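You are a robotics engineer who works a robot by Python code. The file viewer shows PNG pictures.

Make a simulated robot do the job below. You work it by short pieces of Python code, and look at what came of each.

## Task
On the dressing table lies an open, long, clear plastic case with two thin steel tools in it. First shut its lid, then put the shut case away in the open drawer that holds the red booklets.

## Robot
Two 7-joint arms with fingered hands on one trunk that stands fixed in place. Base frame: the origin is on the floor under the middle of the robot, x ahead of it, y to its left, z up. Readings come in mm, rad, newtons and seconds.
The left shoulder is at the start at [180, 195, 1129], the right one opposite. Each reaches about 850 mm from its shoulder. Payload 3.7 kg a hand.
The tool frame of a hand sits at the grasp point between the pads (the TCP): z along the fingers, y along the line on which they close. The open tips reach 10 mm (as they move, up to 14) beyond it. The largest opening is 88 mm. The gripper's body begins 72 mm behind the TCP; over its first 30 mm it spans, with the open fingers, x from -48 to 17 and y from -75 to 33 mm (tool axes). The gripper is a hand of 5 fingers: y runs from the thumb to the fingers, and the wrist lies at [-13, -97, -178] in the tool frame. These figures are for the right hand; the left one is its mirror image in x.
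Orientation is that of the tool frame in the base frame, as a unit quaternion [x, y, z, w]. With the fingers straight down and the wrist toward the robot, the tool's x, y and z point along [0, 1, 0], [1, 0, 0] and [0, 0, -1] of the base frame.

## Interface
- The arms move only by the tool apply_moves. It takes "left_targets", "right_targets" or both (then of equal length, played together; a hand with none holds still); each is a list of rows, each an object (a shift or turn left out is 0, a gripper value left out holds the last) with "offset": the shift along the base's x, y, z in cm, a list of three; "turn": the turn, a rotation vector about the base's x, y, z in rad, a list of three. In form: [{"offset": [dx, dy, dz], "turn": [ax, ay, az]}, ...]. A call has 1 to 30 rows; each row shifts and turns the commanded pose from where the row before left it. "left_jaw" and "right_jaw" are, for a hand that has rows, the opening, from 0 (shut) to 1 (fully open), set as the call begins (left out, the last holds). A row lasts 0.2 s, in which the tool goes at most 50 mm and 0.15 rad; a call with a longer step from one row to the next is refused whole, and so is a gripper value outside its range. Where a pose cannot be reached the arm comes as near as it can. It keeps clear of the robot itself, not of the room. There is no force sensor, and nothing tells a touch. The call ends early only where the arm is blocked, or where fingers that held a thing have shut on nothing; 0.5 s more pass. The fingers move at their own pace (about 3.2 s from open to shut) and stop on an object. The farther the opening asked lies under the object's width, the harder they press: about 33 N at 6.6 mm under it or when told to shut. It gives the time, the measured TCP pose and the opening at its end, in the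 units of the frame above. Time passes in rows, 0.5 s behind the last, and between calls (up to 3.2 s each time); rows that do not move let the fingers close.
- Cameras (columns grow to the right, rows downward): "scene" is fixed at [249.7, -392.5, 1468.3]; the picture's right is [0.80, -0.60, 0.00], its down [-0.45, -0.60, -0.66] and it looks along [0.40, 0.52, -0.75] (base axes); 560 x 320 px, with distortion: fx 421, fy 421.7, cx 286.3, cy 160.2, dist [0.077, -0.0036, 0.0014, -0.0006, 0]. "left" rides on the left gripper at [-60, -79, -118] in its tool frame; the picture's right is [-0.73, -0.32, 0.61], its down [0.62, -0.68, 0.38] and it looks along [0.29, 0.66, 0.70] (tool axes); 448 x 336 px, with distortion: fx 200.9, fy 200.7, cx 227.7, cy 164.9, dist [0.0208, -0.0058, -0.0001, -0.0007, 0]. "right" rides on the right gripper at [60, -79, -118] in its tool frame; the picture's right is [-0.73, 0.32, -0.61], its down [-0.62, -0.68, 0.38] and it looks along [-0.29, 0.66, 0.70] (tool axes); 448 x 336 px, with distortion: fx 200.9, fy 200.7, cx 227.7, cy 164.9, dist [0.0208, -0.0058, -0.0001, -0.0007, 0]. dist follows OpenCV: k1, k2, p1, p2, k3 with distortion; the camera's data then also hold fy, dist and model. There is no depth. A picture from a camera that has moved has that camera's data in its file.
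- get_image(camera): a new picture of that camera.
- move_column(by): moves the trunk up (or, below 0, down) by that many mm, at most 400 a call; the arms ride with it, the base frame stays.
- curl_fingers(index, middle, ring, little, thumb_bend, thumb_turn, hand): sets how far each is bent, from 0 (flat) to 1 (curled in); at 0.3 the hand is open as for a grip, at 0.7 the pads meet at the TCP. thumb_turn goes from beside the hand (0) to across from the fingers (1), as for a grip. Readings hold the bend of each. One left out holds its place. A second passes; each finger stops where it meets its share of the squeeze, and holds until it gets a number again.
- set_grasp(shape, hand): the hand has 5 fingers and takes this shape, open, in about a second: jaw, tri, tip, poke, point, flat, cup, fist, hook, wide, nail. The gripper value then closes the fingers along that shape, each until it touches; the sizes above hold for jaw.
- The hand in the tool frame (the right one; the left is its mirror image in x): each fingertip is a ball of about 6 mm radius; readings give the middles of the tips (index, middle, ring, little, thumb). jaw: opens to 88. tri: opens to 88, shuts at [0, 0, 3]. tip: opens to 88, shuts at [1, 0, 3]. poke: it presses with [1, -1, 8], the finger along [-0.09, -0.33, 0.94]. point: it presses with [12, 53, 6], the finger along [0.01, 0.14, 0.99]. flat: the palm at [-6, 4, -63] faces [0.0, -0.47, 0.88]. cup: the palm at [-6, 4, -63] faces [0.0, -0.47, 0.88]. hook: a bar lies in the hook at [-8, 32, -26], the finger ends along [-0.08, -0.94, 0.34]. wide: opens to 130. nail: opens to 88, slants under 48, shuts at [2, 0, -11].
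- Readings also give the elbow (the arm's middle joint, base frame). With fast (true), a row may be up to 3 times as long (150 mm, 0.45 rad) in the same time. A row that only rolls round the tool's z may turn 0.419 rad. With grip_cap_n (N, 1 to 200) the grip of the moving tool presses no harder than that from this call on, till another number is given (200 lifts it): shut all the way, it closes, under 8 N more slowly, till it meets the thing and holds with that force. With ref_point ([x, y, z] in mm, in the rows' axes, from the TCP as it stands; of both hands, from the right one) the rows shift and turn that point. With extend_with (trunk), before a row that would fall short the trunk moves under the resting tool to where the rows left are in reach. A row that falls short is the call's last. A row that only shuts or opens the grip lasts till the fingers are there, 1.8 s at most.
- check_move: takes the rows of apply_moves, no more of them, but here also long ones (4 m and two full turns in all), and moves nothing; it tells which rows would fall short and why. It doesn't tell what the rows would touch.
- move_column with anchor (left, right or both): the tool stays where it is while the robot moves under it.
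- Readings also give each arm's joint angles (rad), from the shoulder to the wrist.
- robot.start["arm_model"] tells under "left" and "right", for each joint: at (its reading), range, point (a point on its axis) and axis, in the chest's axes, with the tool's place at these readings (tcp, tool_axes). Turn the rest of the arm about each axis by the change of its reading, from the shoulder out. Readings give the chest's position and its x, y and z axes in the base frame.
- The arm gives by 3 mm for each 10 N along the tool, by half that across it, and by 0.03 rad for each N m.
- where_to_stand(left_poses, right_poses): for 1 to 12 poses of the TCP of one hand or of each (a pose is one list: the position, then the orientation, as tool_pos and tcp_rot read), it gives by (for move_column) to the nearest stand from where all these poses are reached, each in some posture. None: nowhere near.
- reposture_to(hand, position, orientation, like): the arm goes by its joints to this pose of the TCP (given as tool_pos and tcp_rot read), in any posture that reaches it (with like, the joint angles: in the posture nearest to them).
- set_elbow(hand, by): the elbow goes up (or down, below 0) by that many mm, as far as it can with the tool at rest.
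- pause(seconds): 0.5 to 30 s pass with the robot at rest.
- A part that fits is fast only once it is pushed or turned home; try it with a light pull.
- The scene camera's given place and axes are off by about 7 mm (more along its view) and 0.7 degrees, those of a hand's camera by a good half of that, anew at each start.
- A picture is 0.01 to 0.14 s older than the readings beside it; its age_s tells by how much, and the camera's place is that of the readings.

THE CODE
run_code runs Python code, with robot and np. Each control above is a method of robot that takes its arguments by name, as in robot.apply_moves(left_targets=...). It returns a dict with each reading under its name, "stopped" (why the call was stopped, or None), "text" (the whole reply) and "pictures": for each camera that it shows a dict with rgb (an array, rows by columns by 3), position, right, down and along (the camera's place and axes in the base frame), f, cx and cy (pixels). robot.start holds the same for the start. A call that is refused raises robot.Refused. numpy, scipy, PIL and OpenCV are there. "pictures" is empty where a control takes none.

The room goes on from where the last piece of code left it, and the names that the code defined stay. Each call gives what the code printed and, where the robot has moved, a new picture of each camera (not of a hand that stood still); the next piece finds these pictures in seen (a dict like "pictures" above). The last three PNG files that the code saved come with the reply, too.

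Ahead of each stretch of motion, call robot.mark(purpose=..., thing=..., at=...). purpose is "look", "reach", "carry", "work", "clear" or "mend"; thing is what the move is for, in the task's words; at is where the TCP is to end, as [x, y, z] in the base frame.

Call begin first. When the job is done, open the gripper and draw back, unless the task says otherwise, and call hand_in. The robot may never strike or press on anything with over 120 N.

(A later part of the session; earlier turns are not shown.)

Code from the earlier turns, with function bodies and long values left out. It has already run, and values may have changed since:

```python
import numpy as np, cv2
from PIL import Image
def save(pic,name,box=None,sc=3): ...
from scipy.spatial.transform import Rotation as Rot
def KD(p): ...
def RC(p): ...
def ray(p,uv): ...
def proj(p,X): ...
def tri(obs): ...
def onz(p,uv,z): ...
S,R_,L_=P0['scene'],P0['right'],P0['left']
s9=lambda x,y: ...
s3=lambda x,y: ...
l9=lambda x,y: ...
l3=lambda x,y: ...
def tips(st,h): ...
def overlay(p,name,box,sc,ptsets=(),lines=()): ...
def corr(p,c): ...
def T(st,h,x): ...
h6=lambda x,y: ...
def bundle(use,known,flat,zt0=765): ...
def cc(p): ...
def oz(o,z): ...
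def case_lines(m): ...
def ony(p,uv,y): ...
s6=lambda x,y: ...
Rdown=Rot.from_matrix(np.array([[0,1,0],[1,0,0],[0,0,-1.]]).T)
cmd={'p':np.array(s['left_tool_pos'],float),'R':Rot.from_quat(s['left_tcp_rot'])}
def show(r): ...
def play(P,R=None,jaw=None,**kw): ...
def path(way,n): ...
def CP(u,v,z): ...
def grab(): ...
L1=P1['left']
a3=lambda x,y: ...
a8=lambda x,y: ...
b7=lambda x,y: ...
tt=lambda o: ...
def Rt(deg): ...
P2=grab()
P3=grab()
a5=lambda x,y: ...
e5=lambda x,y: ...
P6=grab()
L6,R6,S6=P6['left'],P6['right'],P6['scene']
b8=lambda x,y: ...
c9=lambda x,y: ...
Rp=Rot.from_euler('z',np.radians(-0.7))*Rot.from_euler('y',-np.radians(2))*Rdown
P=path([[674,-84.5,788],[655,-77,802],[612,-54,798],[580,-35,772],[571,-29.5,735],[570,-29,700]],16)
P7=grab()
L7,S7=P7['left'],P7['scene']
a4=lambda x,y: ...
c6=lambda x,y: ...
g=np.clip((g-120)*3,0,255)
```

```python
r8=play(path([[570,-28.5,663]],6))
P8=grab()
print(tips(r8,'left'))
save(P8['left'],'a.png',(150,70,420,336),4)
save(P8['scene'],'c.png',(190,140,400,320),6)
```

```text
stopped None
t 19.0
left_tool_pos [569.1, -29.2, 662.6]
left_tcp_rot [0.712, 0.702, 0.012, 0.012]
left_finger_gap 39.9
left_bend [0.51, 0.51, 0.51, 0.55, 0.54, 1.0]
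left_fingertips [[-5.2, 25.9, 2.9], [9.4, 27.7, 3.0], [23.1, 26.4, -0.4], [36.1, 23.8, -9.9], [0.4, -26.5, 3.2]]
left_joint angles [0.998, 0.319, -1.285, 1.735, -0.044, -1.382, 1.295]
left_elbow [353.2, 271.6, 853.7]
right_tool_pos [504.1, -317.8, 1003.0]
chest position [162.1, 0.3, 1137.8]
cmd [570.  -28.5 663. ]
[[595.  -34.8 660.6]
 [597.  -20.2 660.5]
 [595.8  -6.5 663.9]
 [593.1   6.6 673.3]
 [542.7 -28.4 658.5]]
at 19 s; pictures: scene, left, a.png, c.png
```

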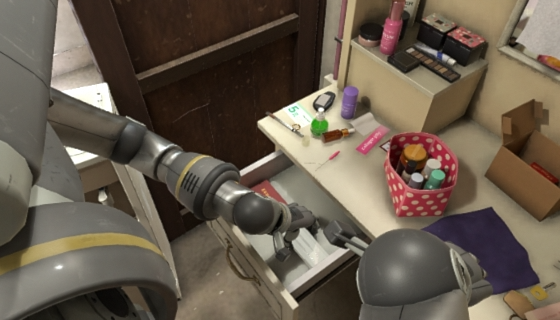

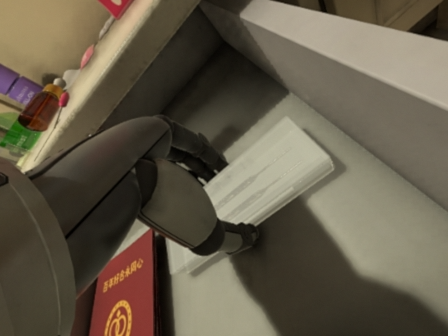

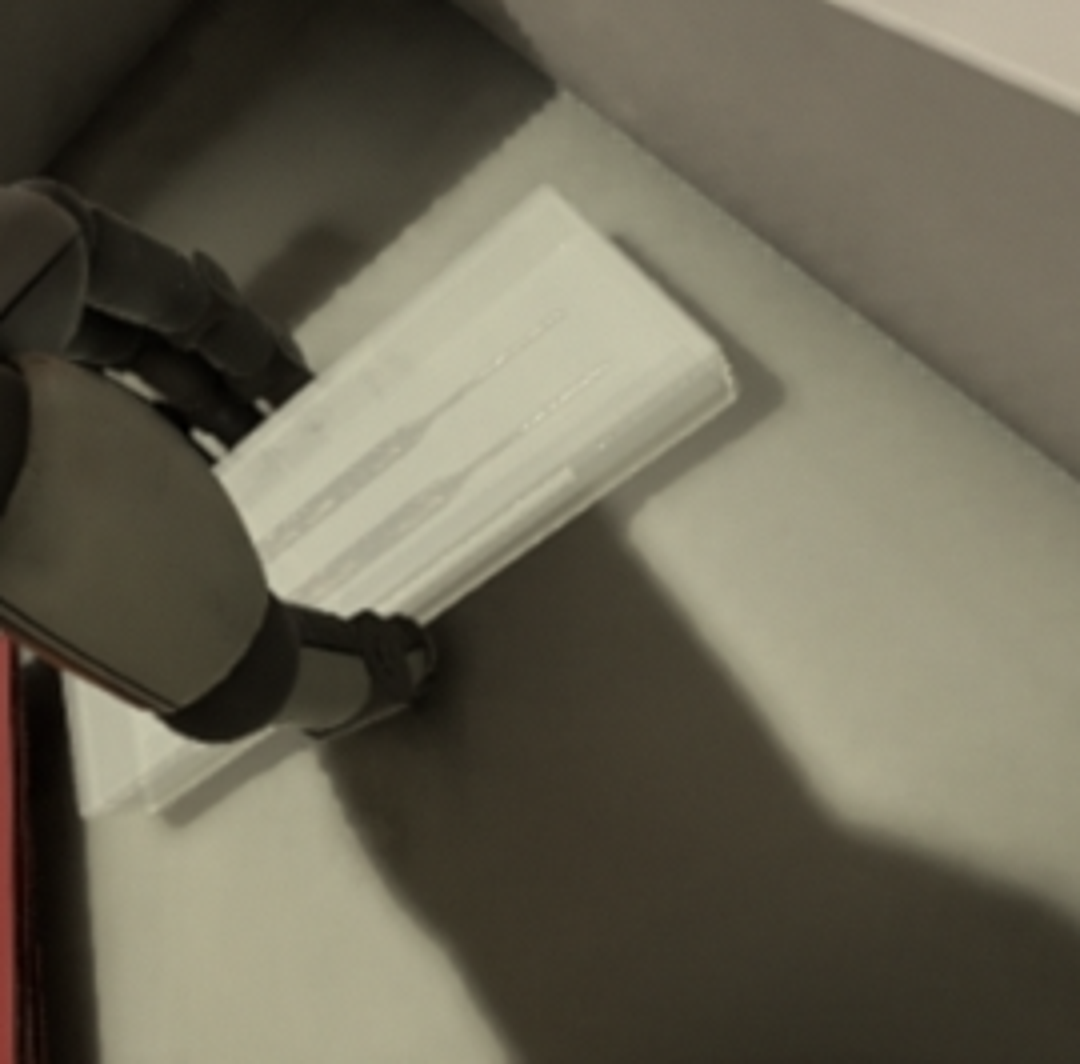

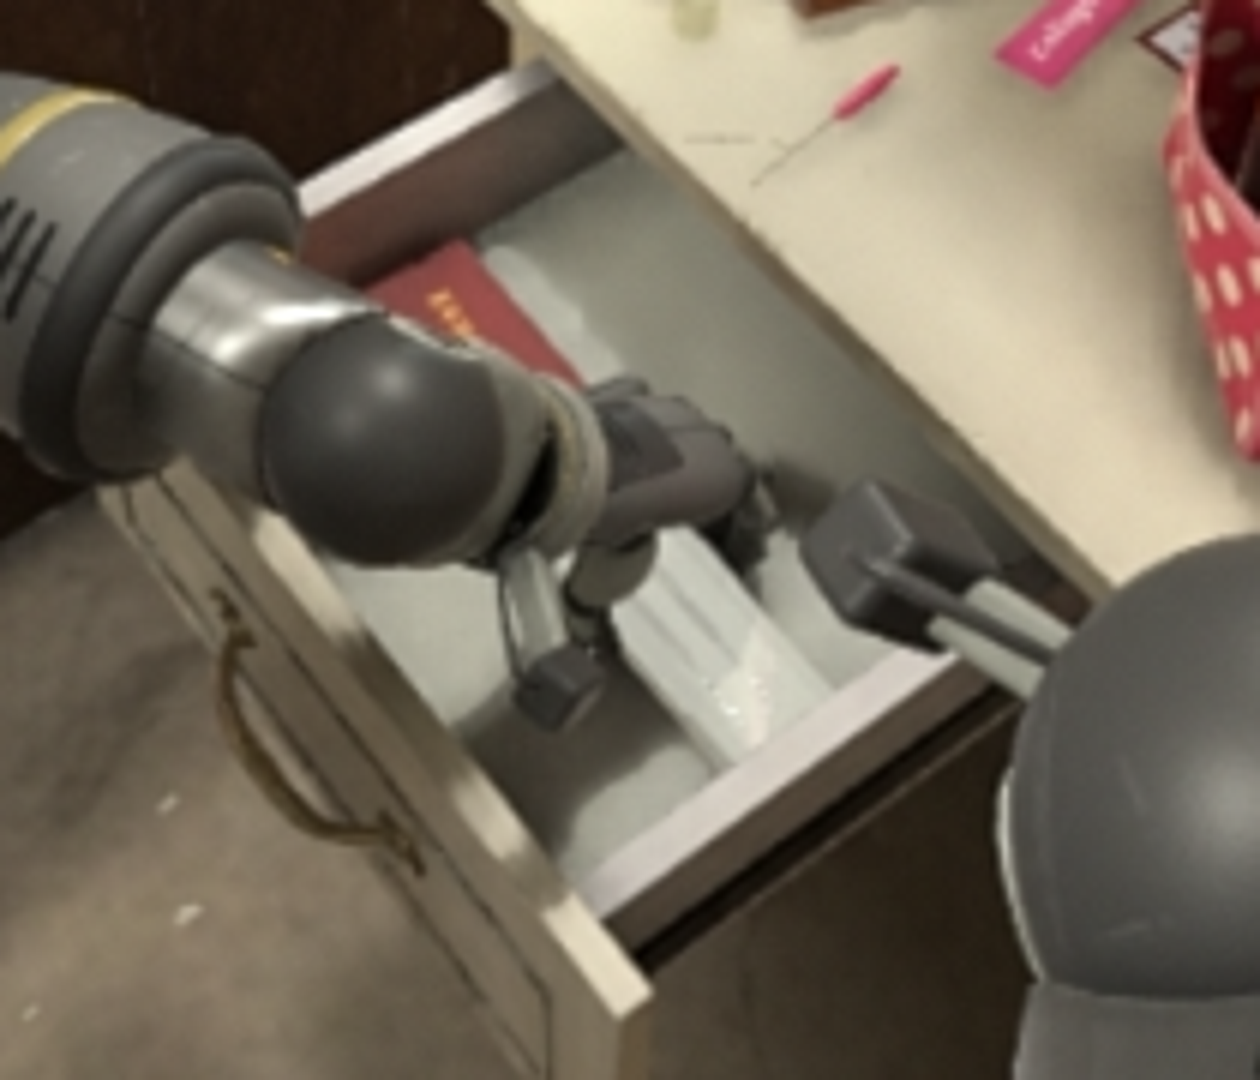

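```python
robot.mark(purpose='clear',thing='shut clear plastic case in the drawer',at=[560,-10,850])
r9=play([cmd['p']],None,jaw=0.72)
r10=play(path([[570,-28.5,700],[568,-25,760],[560,-10,850]],10))
P10=grab()
save(P10['left'],'a.png',(150,100,400,336),4)
save(P10['scene'],'b.png',None,3)
save(P10['scene'],'c.png',(190,140,400,320),6)
```

```text
stopped None
t 20.7
left_tool_pos [569.8, -29.3, 661.8]
left_tcp_rot [0.712, 0.702, 0.012, 0.012]
left_finger_gap 67.0
left_bend [0.41, 0.41, 0.41, 0.43, 0.38, 0.98]
left_fingertips [[-4.9, 37.7, 2.9], [9.5, 38.1, 3.8], [23.3, 38.0, 0.2], [35.3, 37.7, -10.9], [-0.2, -42.4, 2.2]]
left_joint angles [0.998, 0.319, -1.285, 1.735, -0.044, -1.381, 1.297]
left_elbow [353.2, 271.6, 853.7]
right_tool_pos [504.3, -317.8, 1003.1]
chest position [162.4, 0.3, 1137.7]
cmd [570.  -28.5 663. ]
stopped None
t 23.2
left_tool_pos [560.7, -10.7, 848.8]
left_tcp_rot [0.712, 0.702, 0.012, 0.012]
left_finger_gap 62.9
left_bend [0.41, 0.41, 0.41, 0.42, 0.42, 0.99]
left_fingertips [[-4.9, 37.7, 2.9], [9.5, 38.1, 3.8], [23.3, 38.0, 0.2], [36.1, 39.9, -11.6], [0.4, -37.6, 1.7]]
left_joint angles [1.185, 0.339, -1.098, 2.168, 0.208, -1.869, 1.169]
left_elbow [405.1, 282.2, 895.8]
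right_tool_pos [504.5, -317.8, 1002.8]
chest position [162.7, 0.3, 1137.5]
cmd [560. -10. 850.]
at 23 s; pictures: scene, left, a.png, b.png, c.png
```

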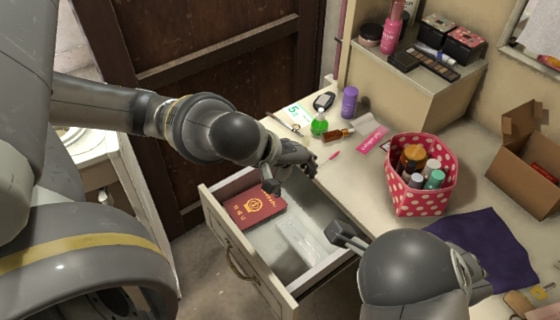

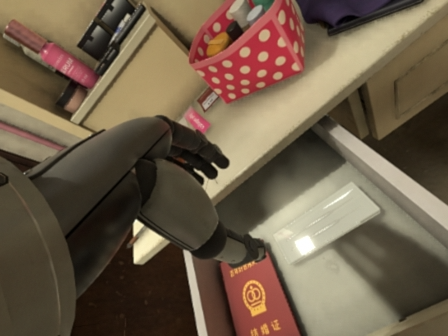

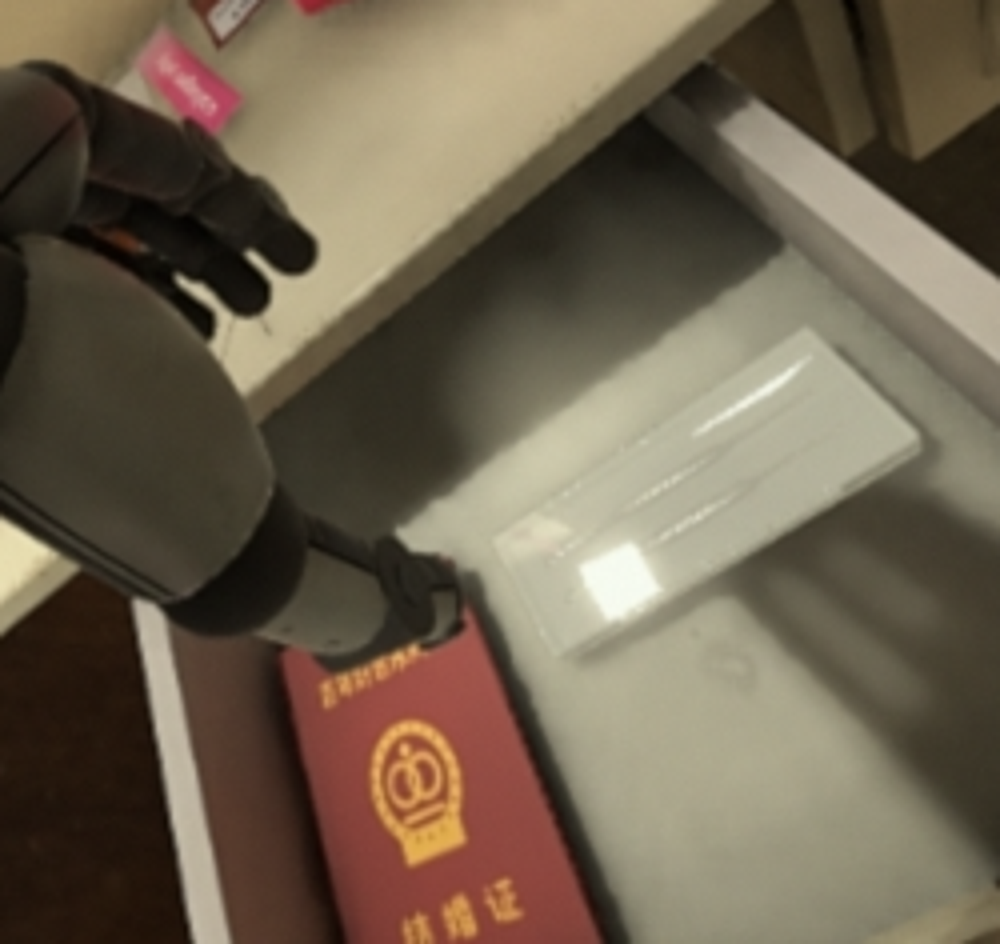

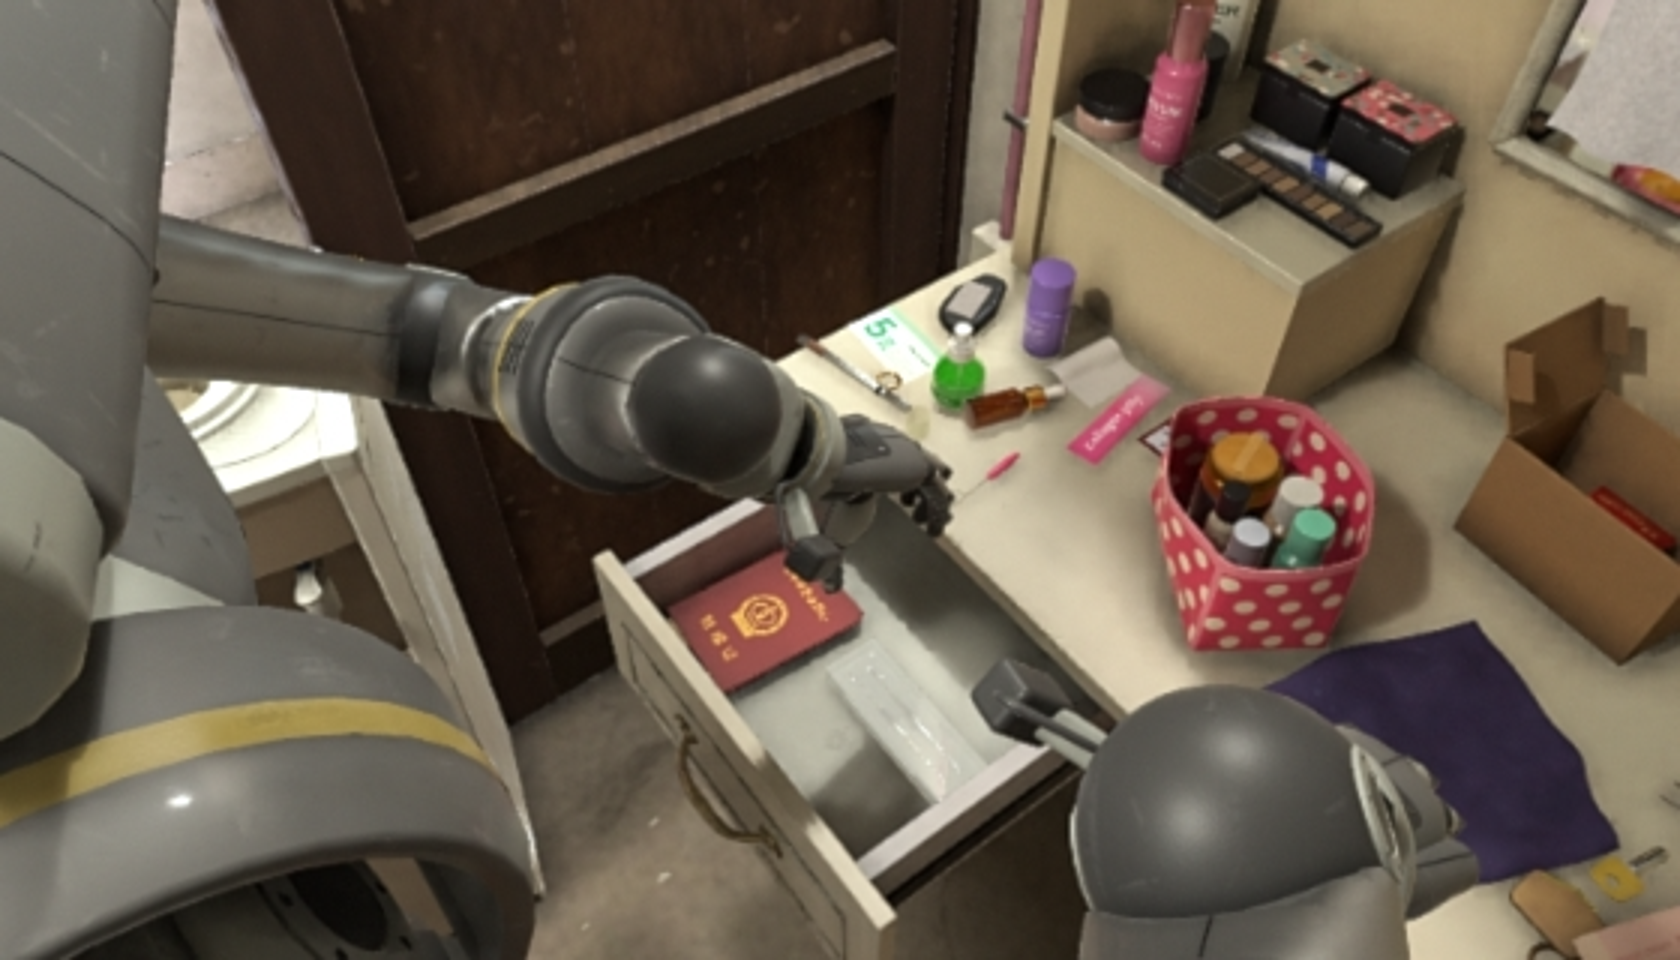

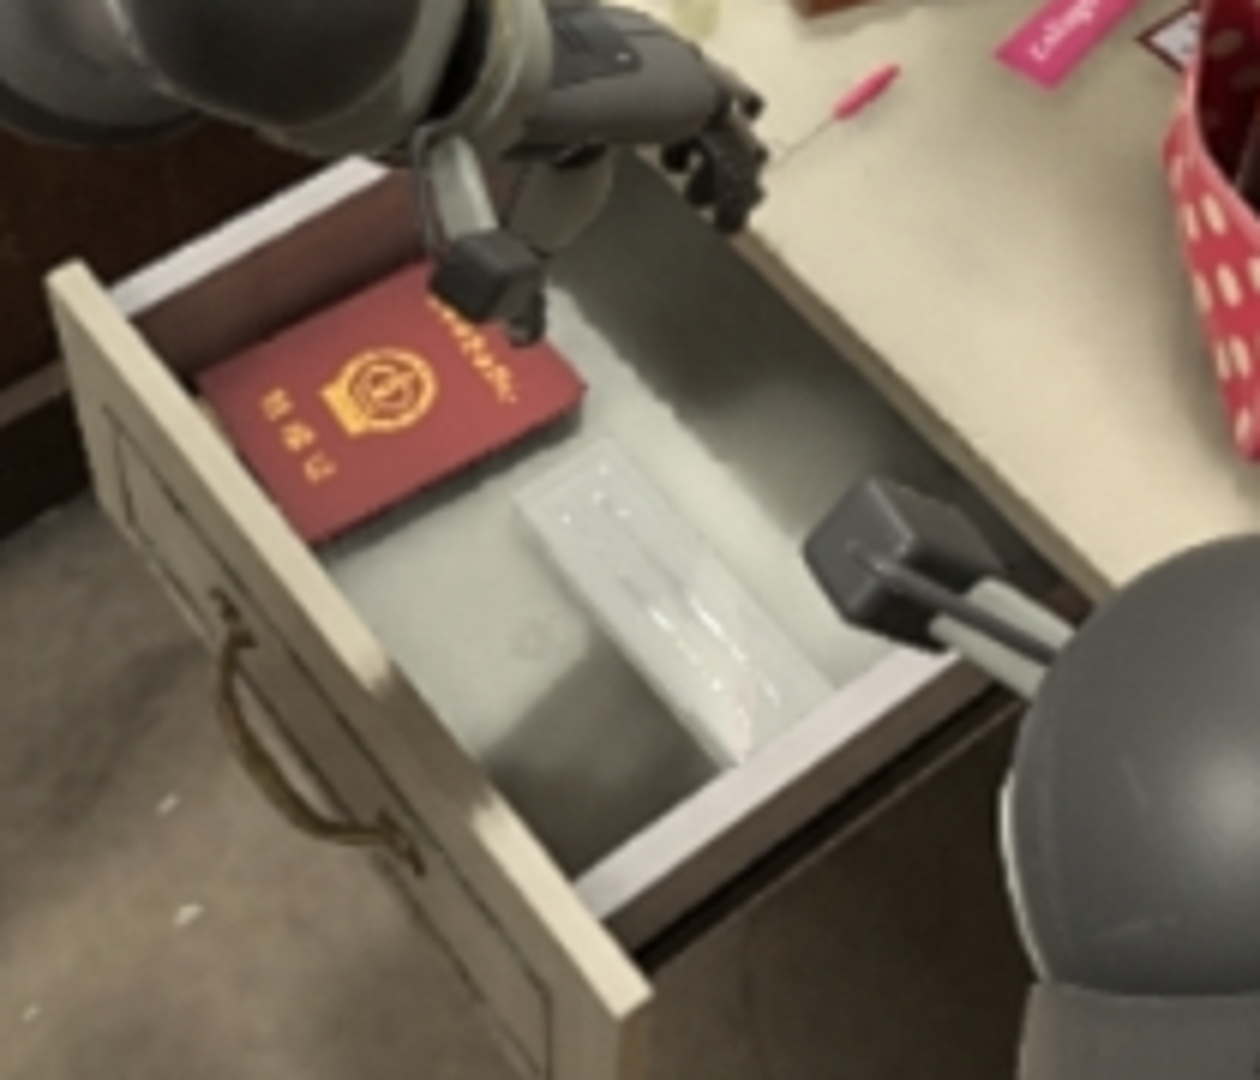

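```python
La,Sa=P10['left'],P10['scene']
a4=lambda x,y:(La,(150+x/4-.5,100+y/4-.5));c6=lambda x,y:(Sa,(190+x/6-.5,140+y/6-.5));h4=lambda x,y:(P8['left'],(150+x/4-.5,70+y/4-.5))
print('far left',tt([a4(493,537),c6(607,435)]),'near left',tt([a4(555,656),c6(512,495)]))
print('far right',tt([a4(806,326),h4(545,184)]),'near right',tt([a4(920,437),h4(718,345)]))
m3=[572,-27.5,0,135.5,46,15,0,652]
overlay(cc(La),'a.png',(260,170,395,280),8,lines=case_lines(m3))
overlay(cc(Sa),'b.png',(260,200,345,280),11,lines=case_lines(m3))
```

```text
far left (array([595.9,  36.4, 674.5]), [0.4, 0.4]) near left (array([552.8,  38.2, 670.3]), [0.4, 0.4])
far right (array([600.4, -95. , 662.4]), [0.6, 0.6]) near right (array([555.1, -95.5, 657.9]), [1.0, 1.0])
at 23 s; pictures: a.png, b.png
```

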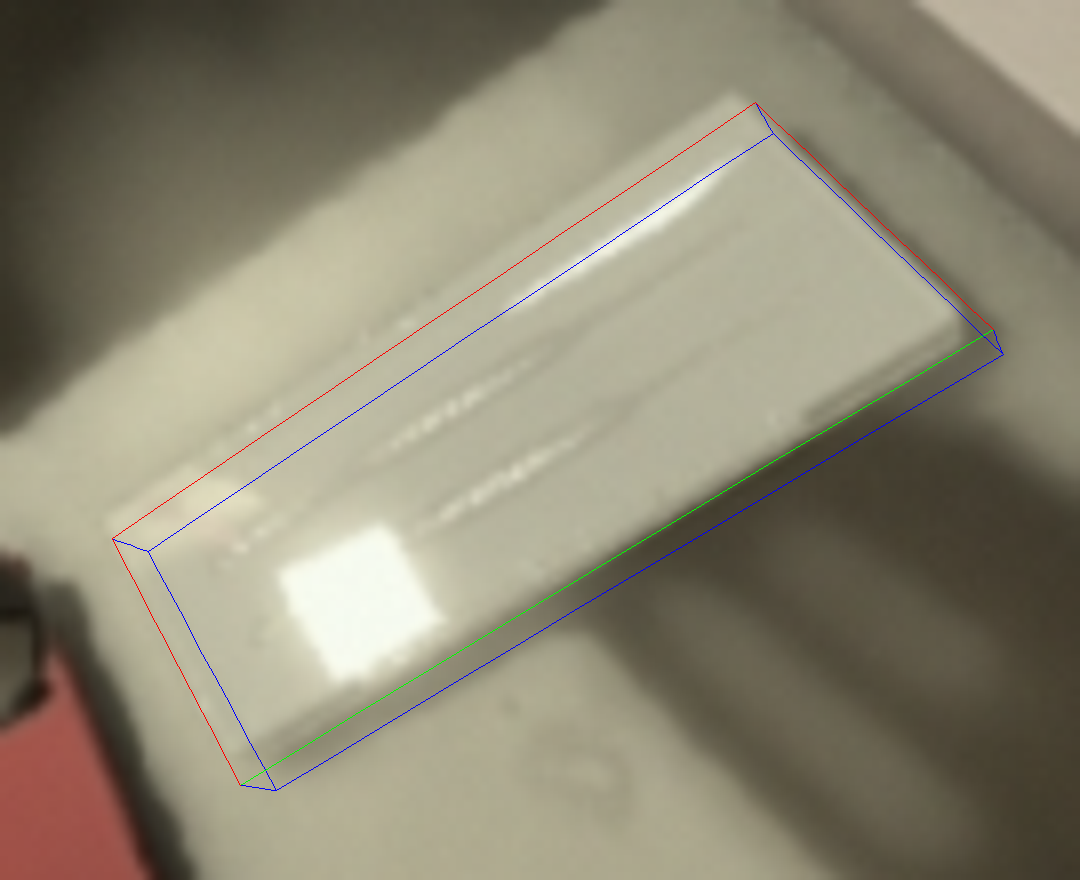

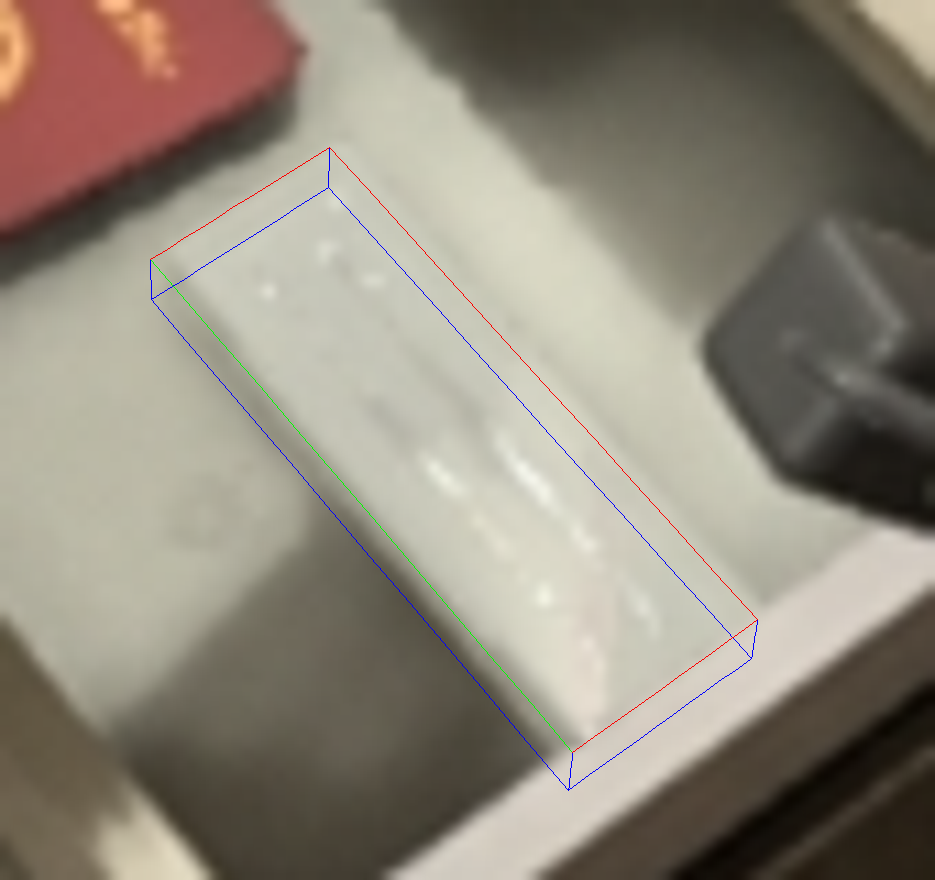

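```python
def enh(p,box,sc,lo=None,hi=None):
    g=np.array(p['rgb']).astype(float).mean(2)[box[1]:box[3],box[0]:box[2]]
    lo=np.percentile(g,25) if lo is None else lo;hi=np.percentile(g,99.5) if hi is None else hi
    g=cv2.resize(g,None,fx=sc,fy=sc,interpolation=cv2.INTER_CUBIC)
    return np.clip((g-lo)/(hi-lo)*255,0,255).astype(np.uint8)
Image.fromarray(np.hstack([enh(P3['left'],(175,225,225,315),11,140,200),enh(P2['left'],(175,200,225,290),11,140,210),enh(P8['left'],(158,200,208,290),11,130,210)])).save('a.png')
Image.fromarray(np.hstack([enh(P3['left'],(295,130,380,220),9,140,205),enh(P7['left'],(260,105,345,195),9,130,205)])).save('b.png')
Image.fromarray(np.hstack([enh(P2['left'],(280,120,365,210),9,140,205),enh(P8['left'],(260,105,345,195),9,130,210)])).save('c.png')
```

```text
at 23 s; pictures: a.png, b.png, c.png
```

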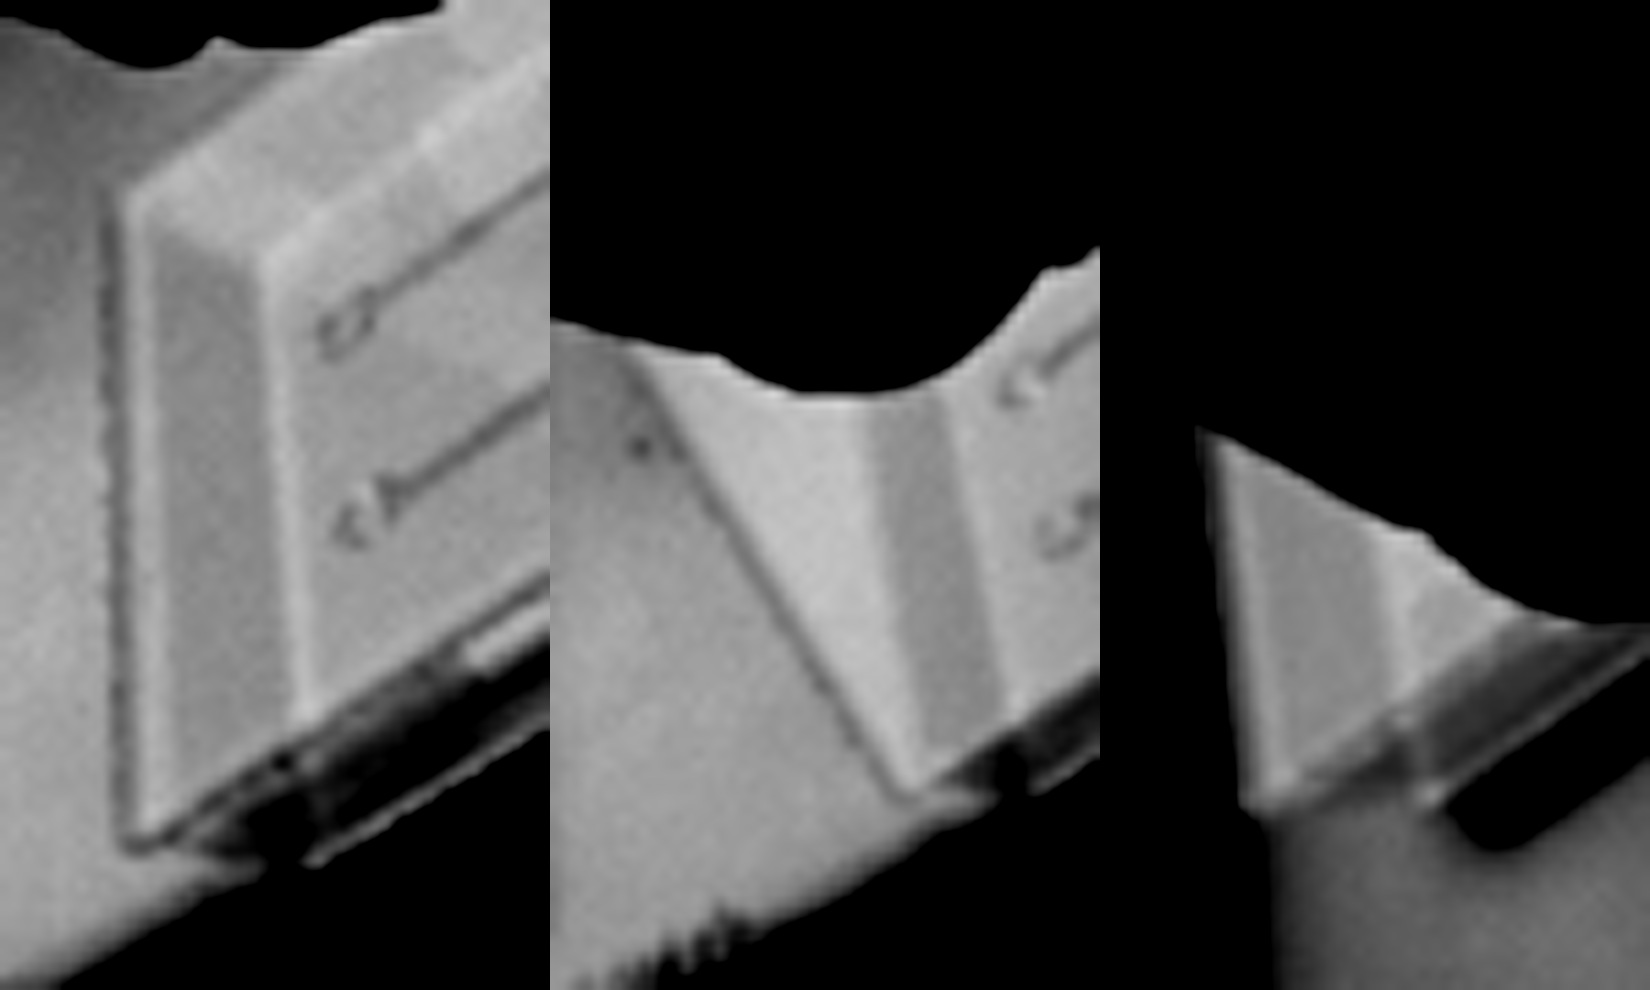

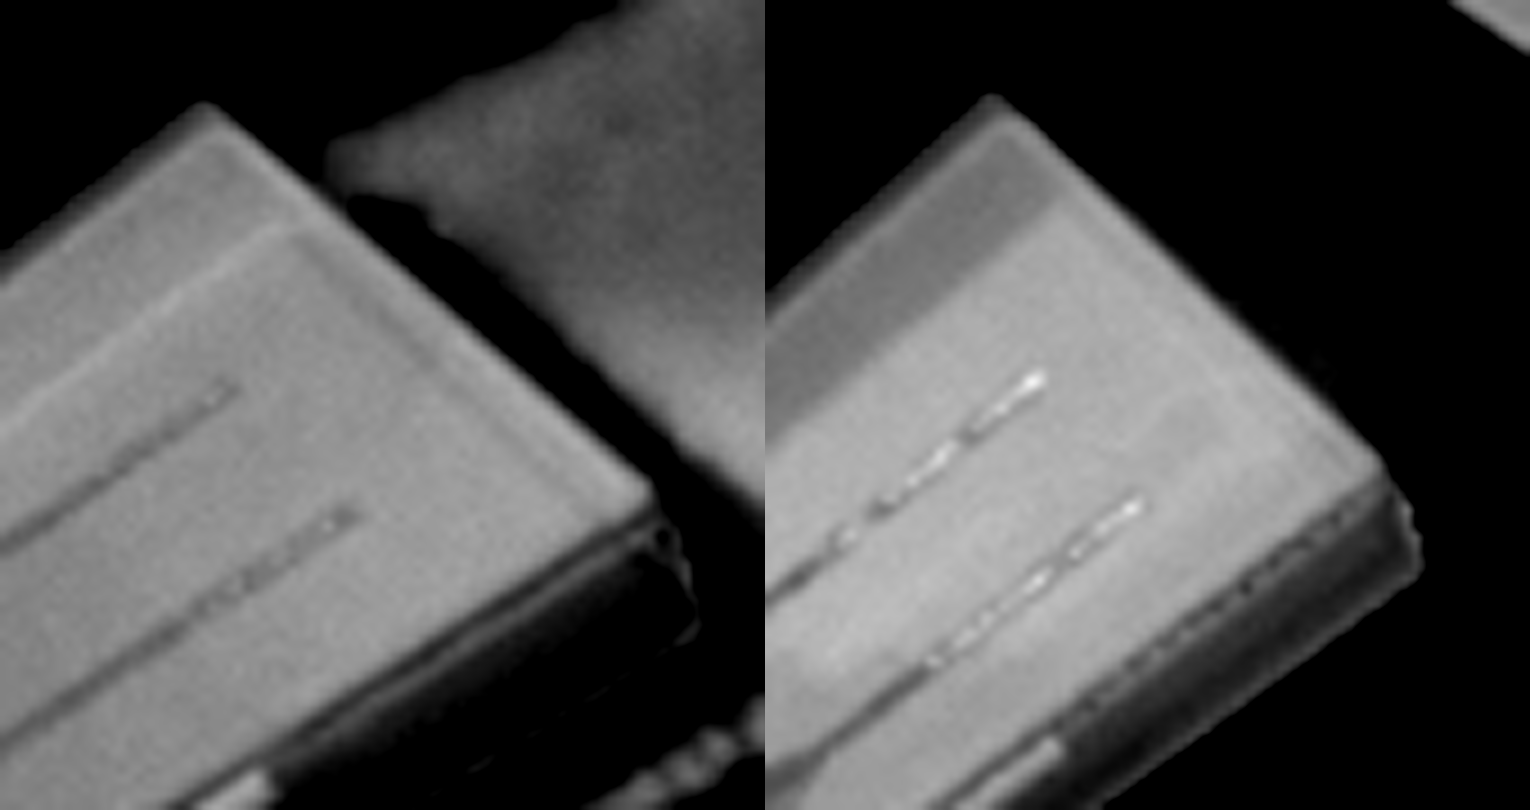

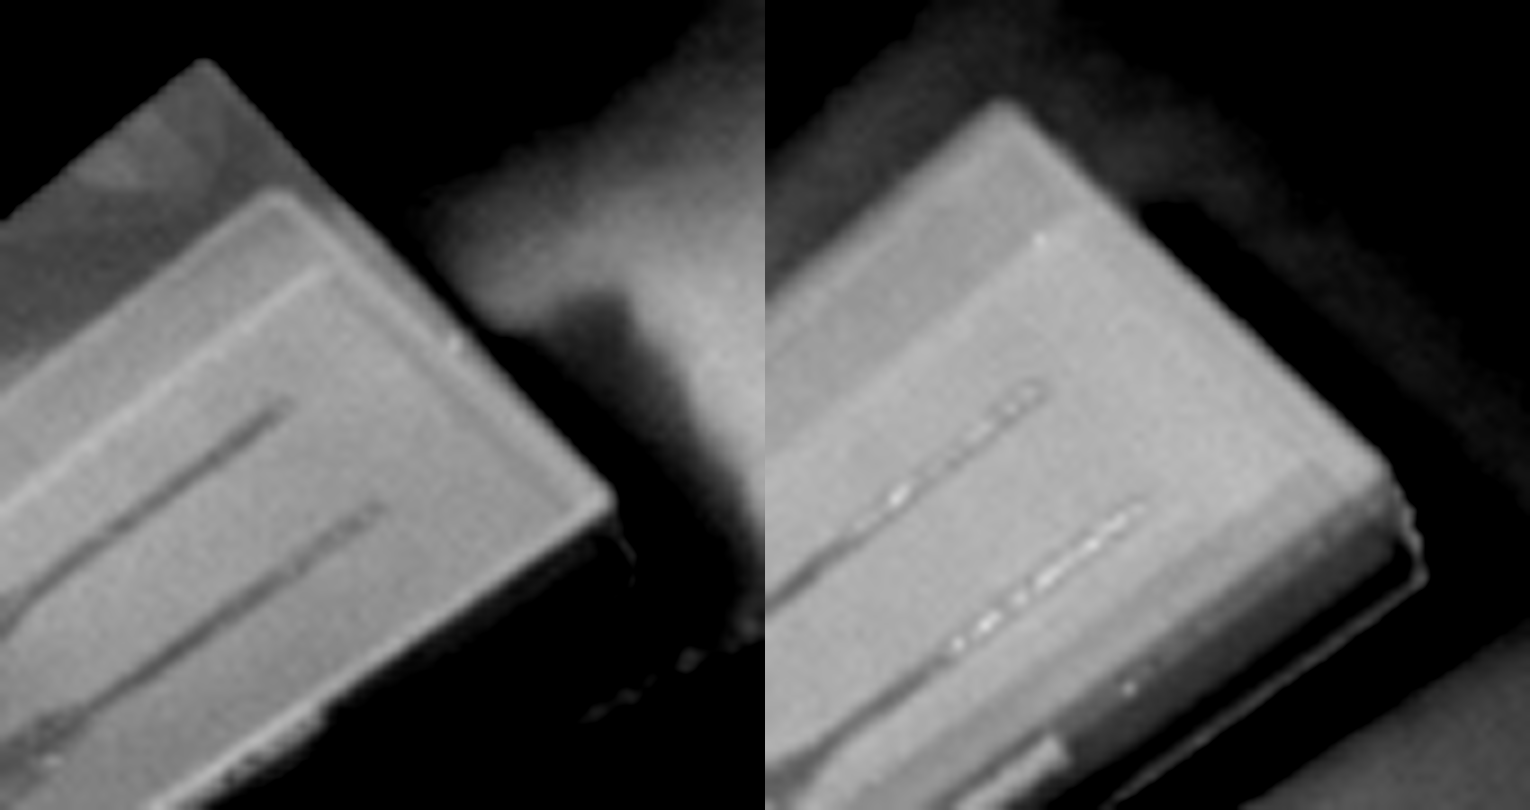

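Request:
hand_in()

```text
Handed in.
```

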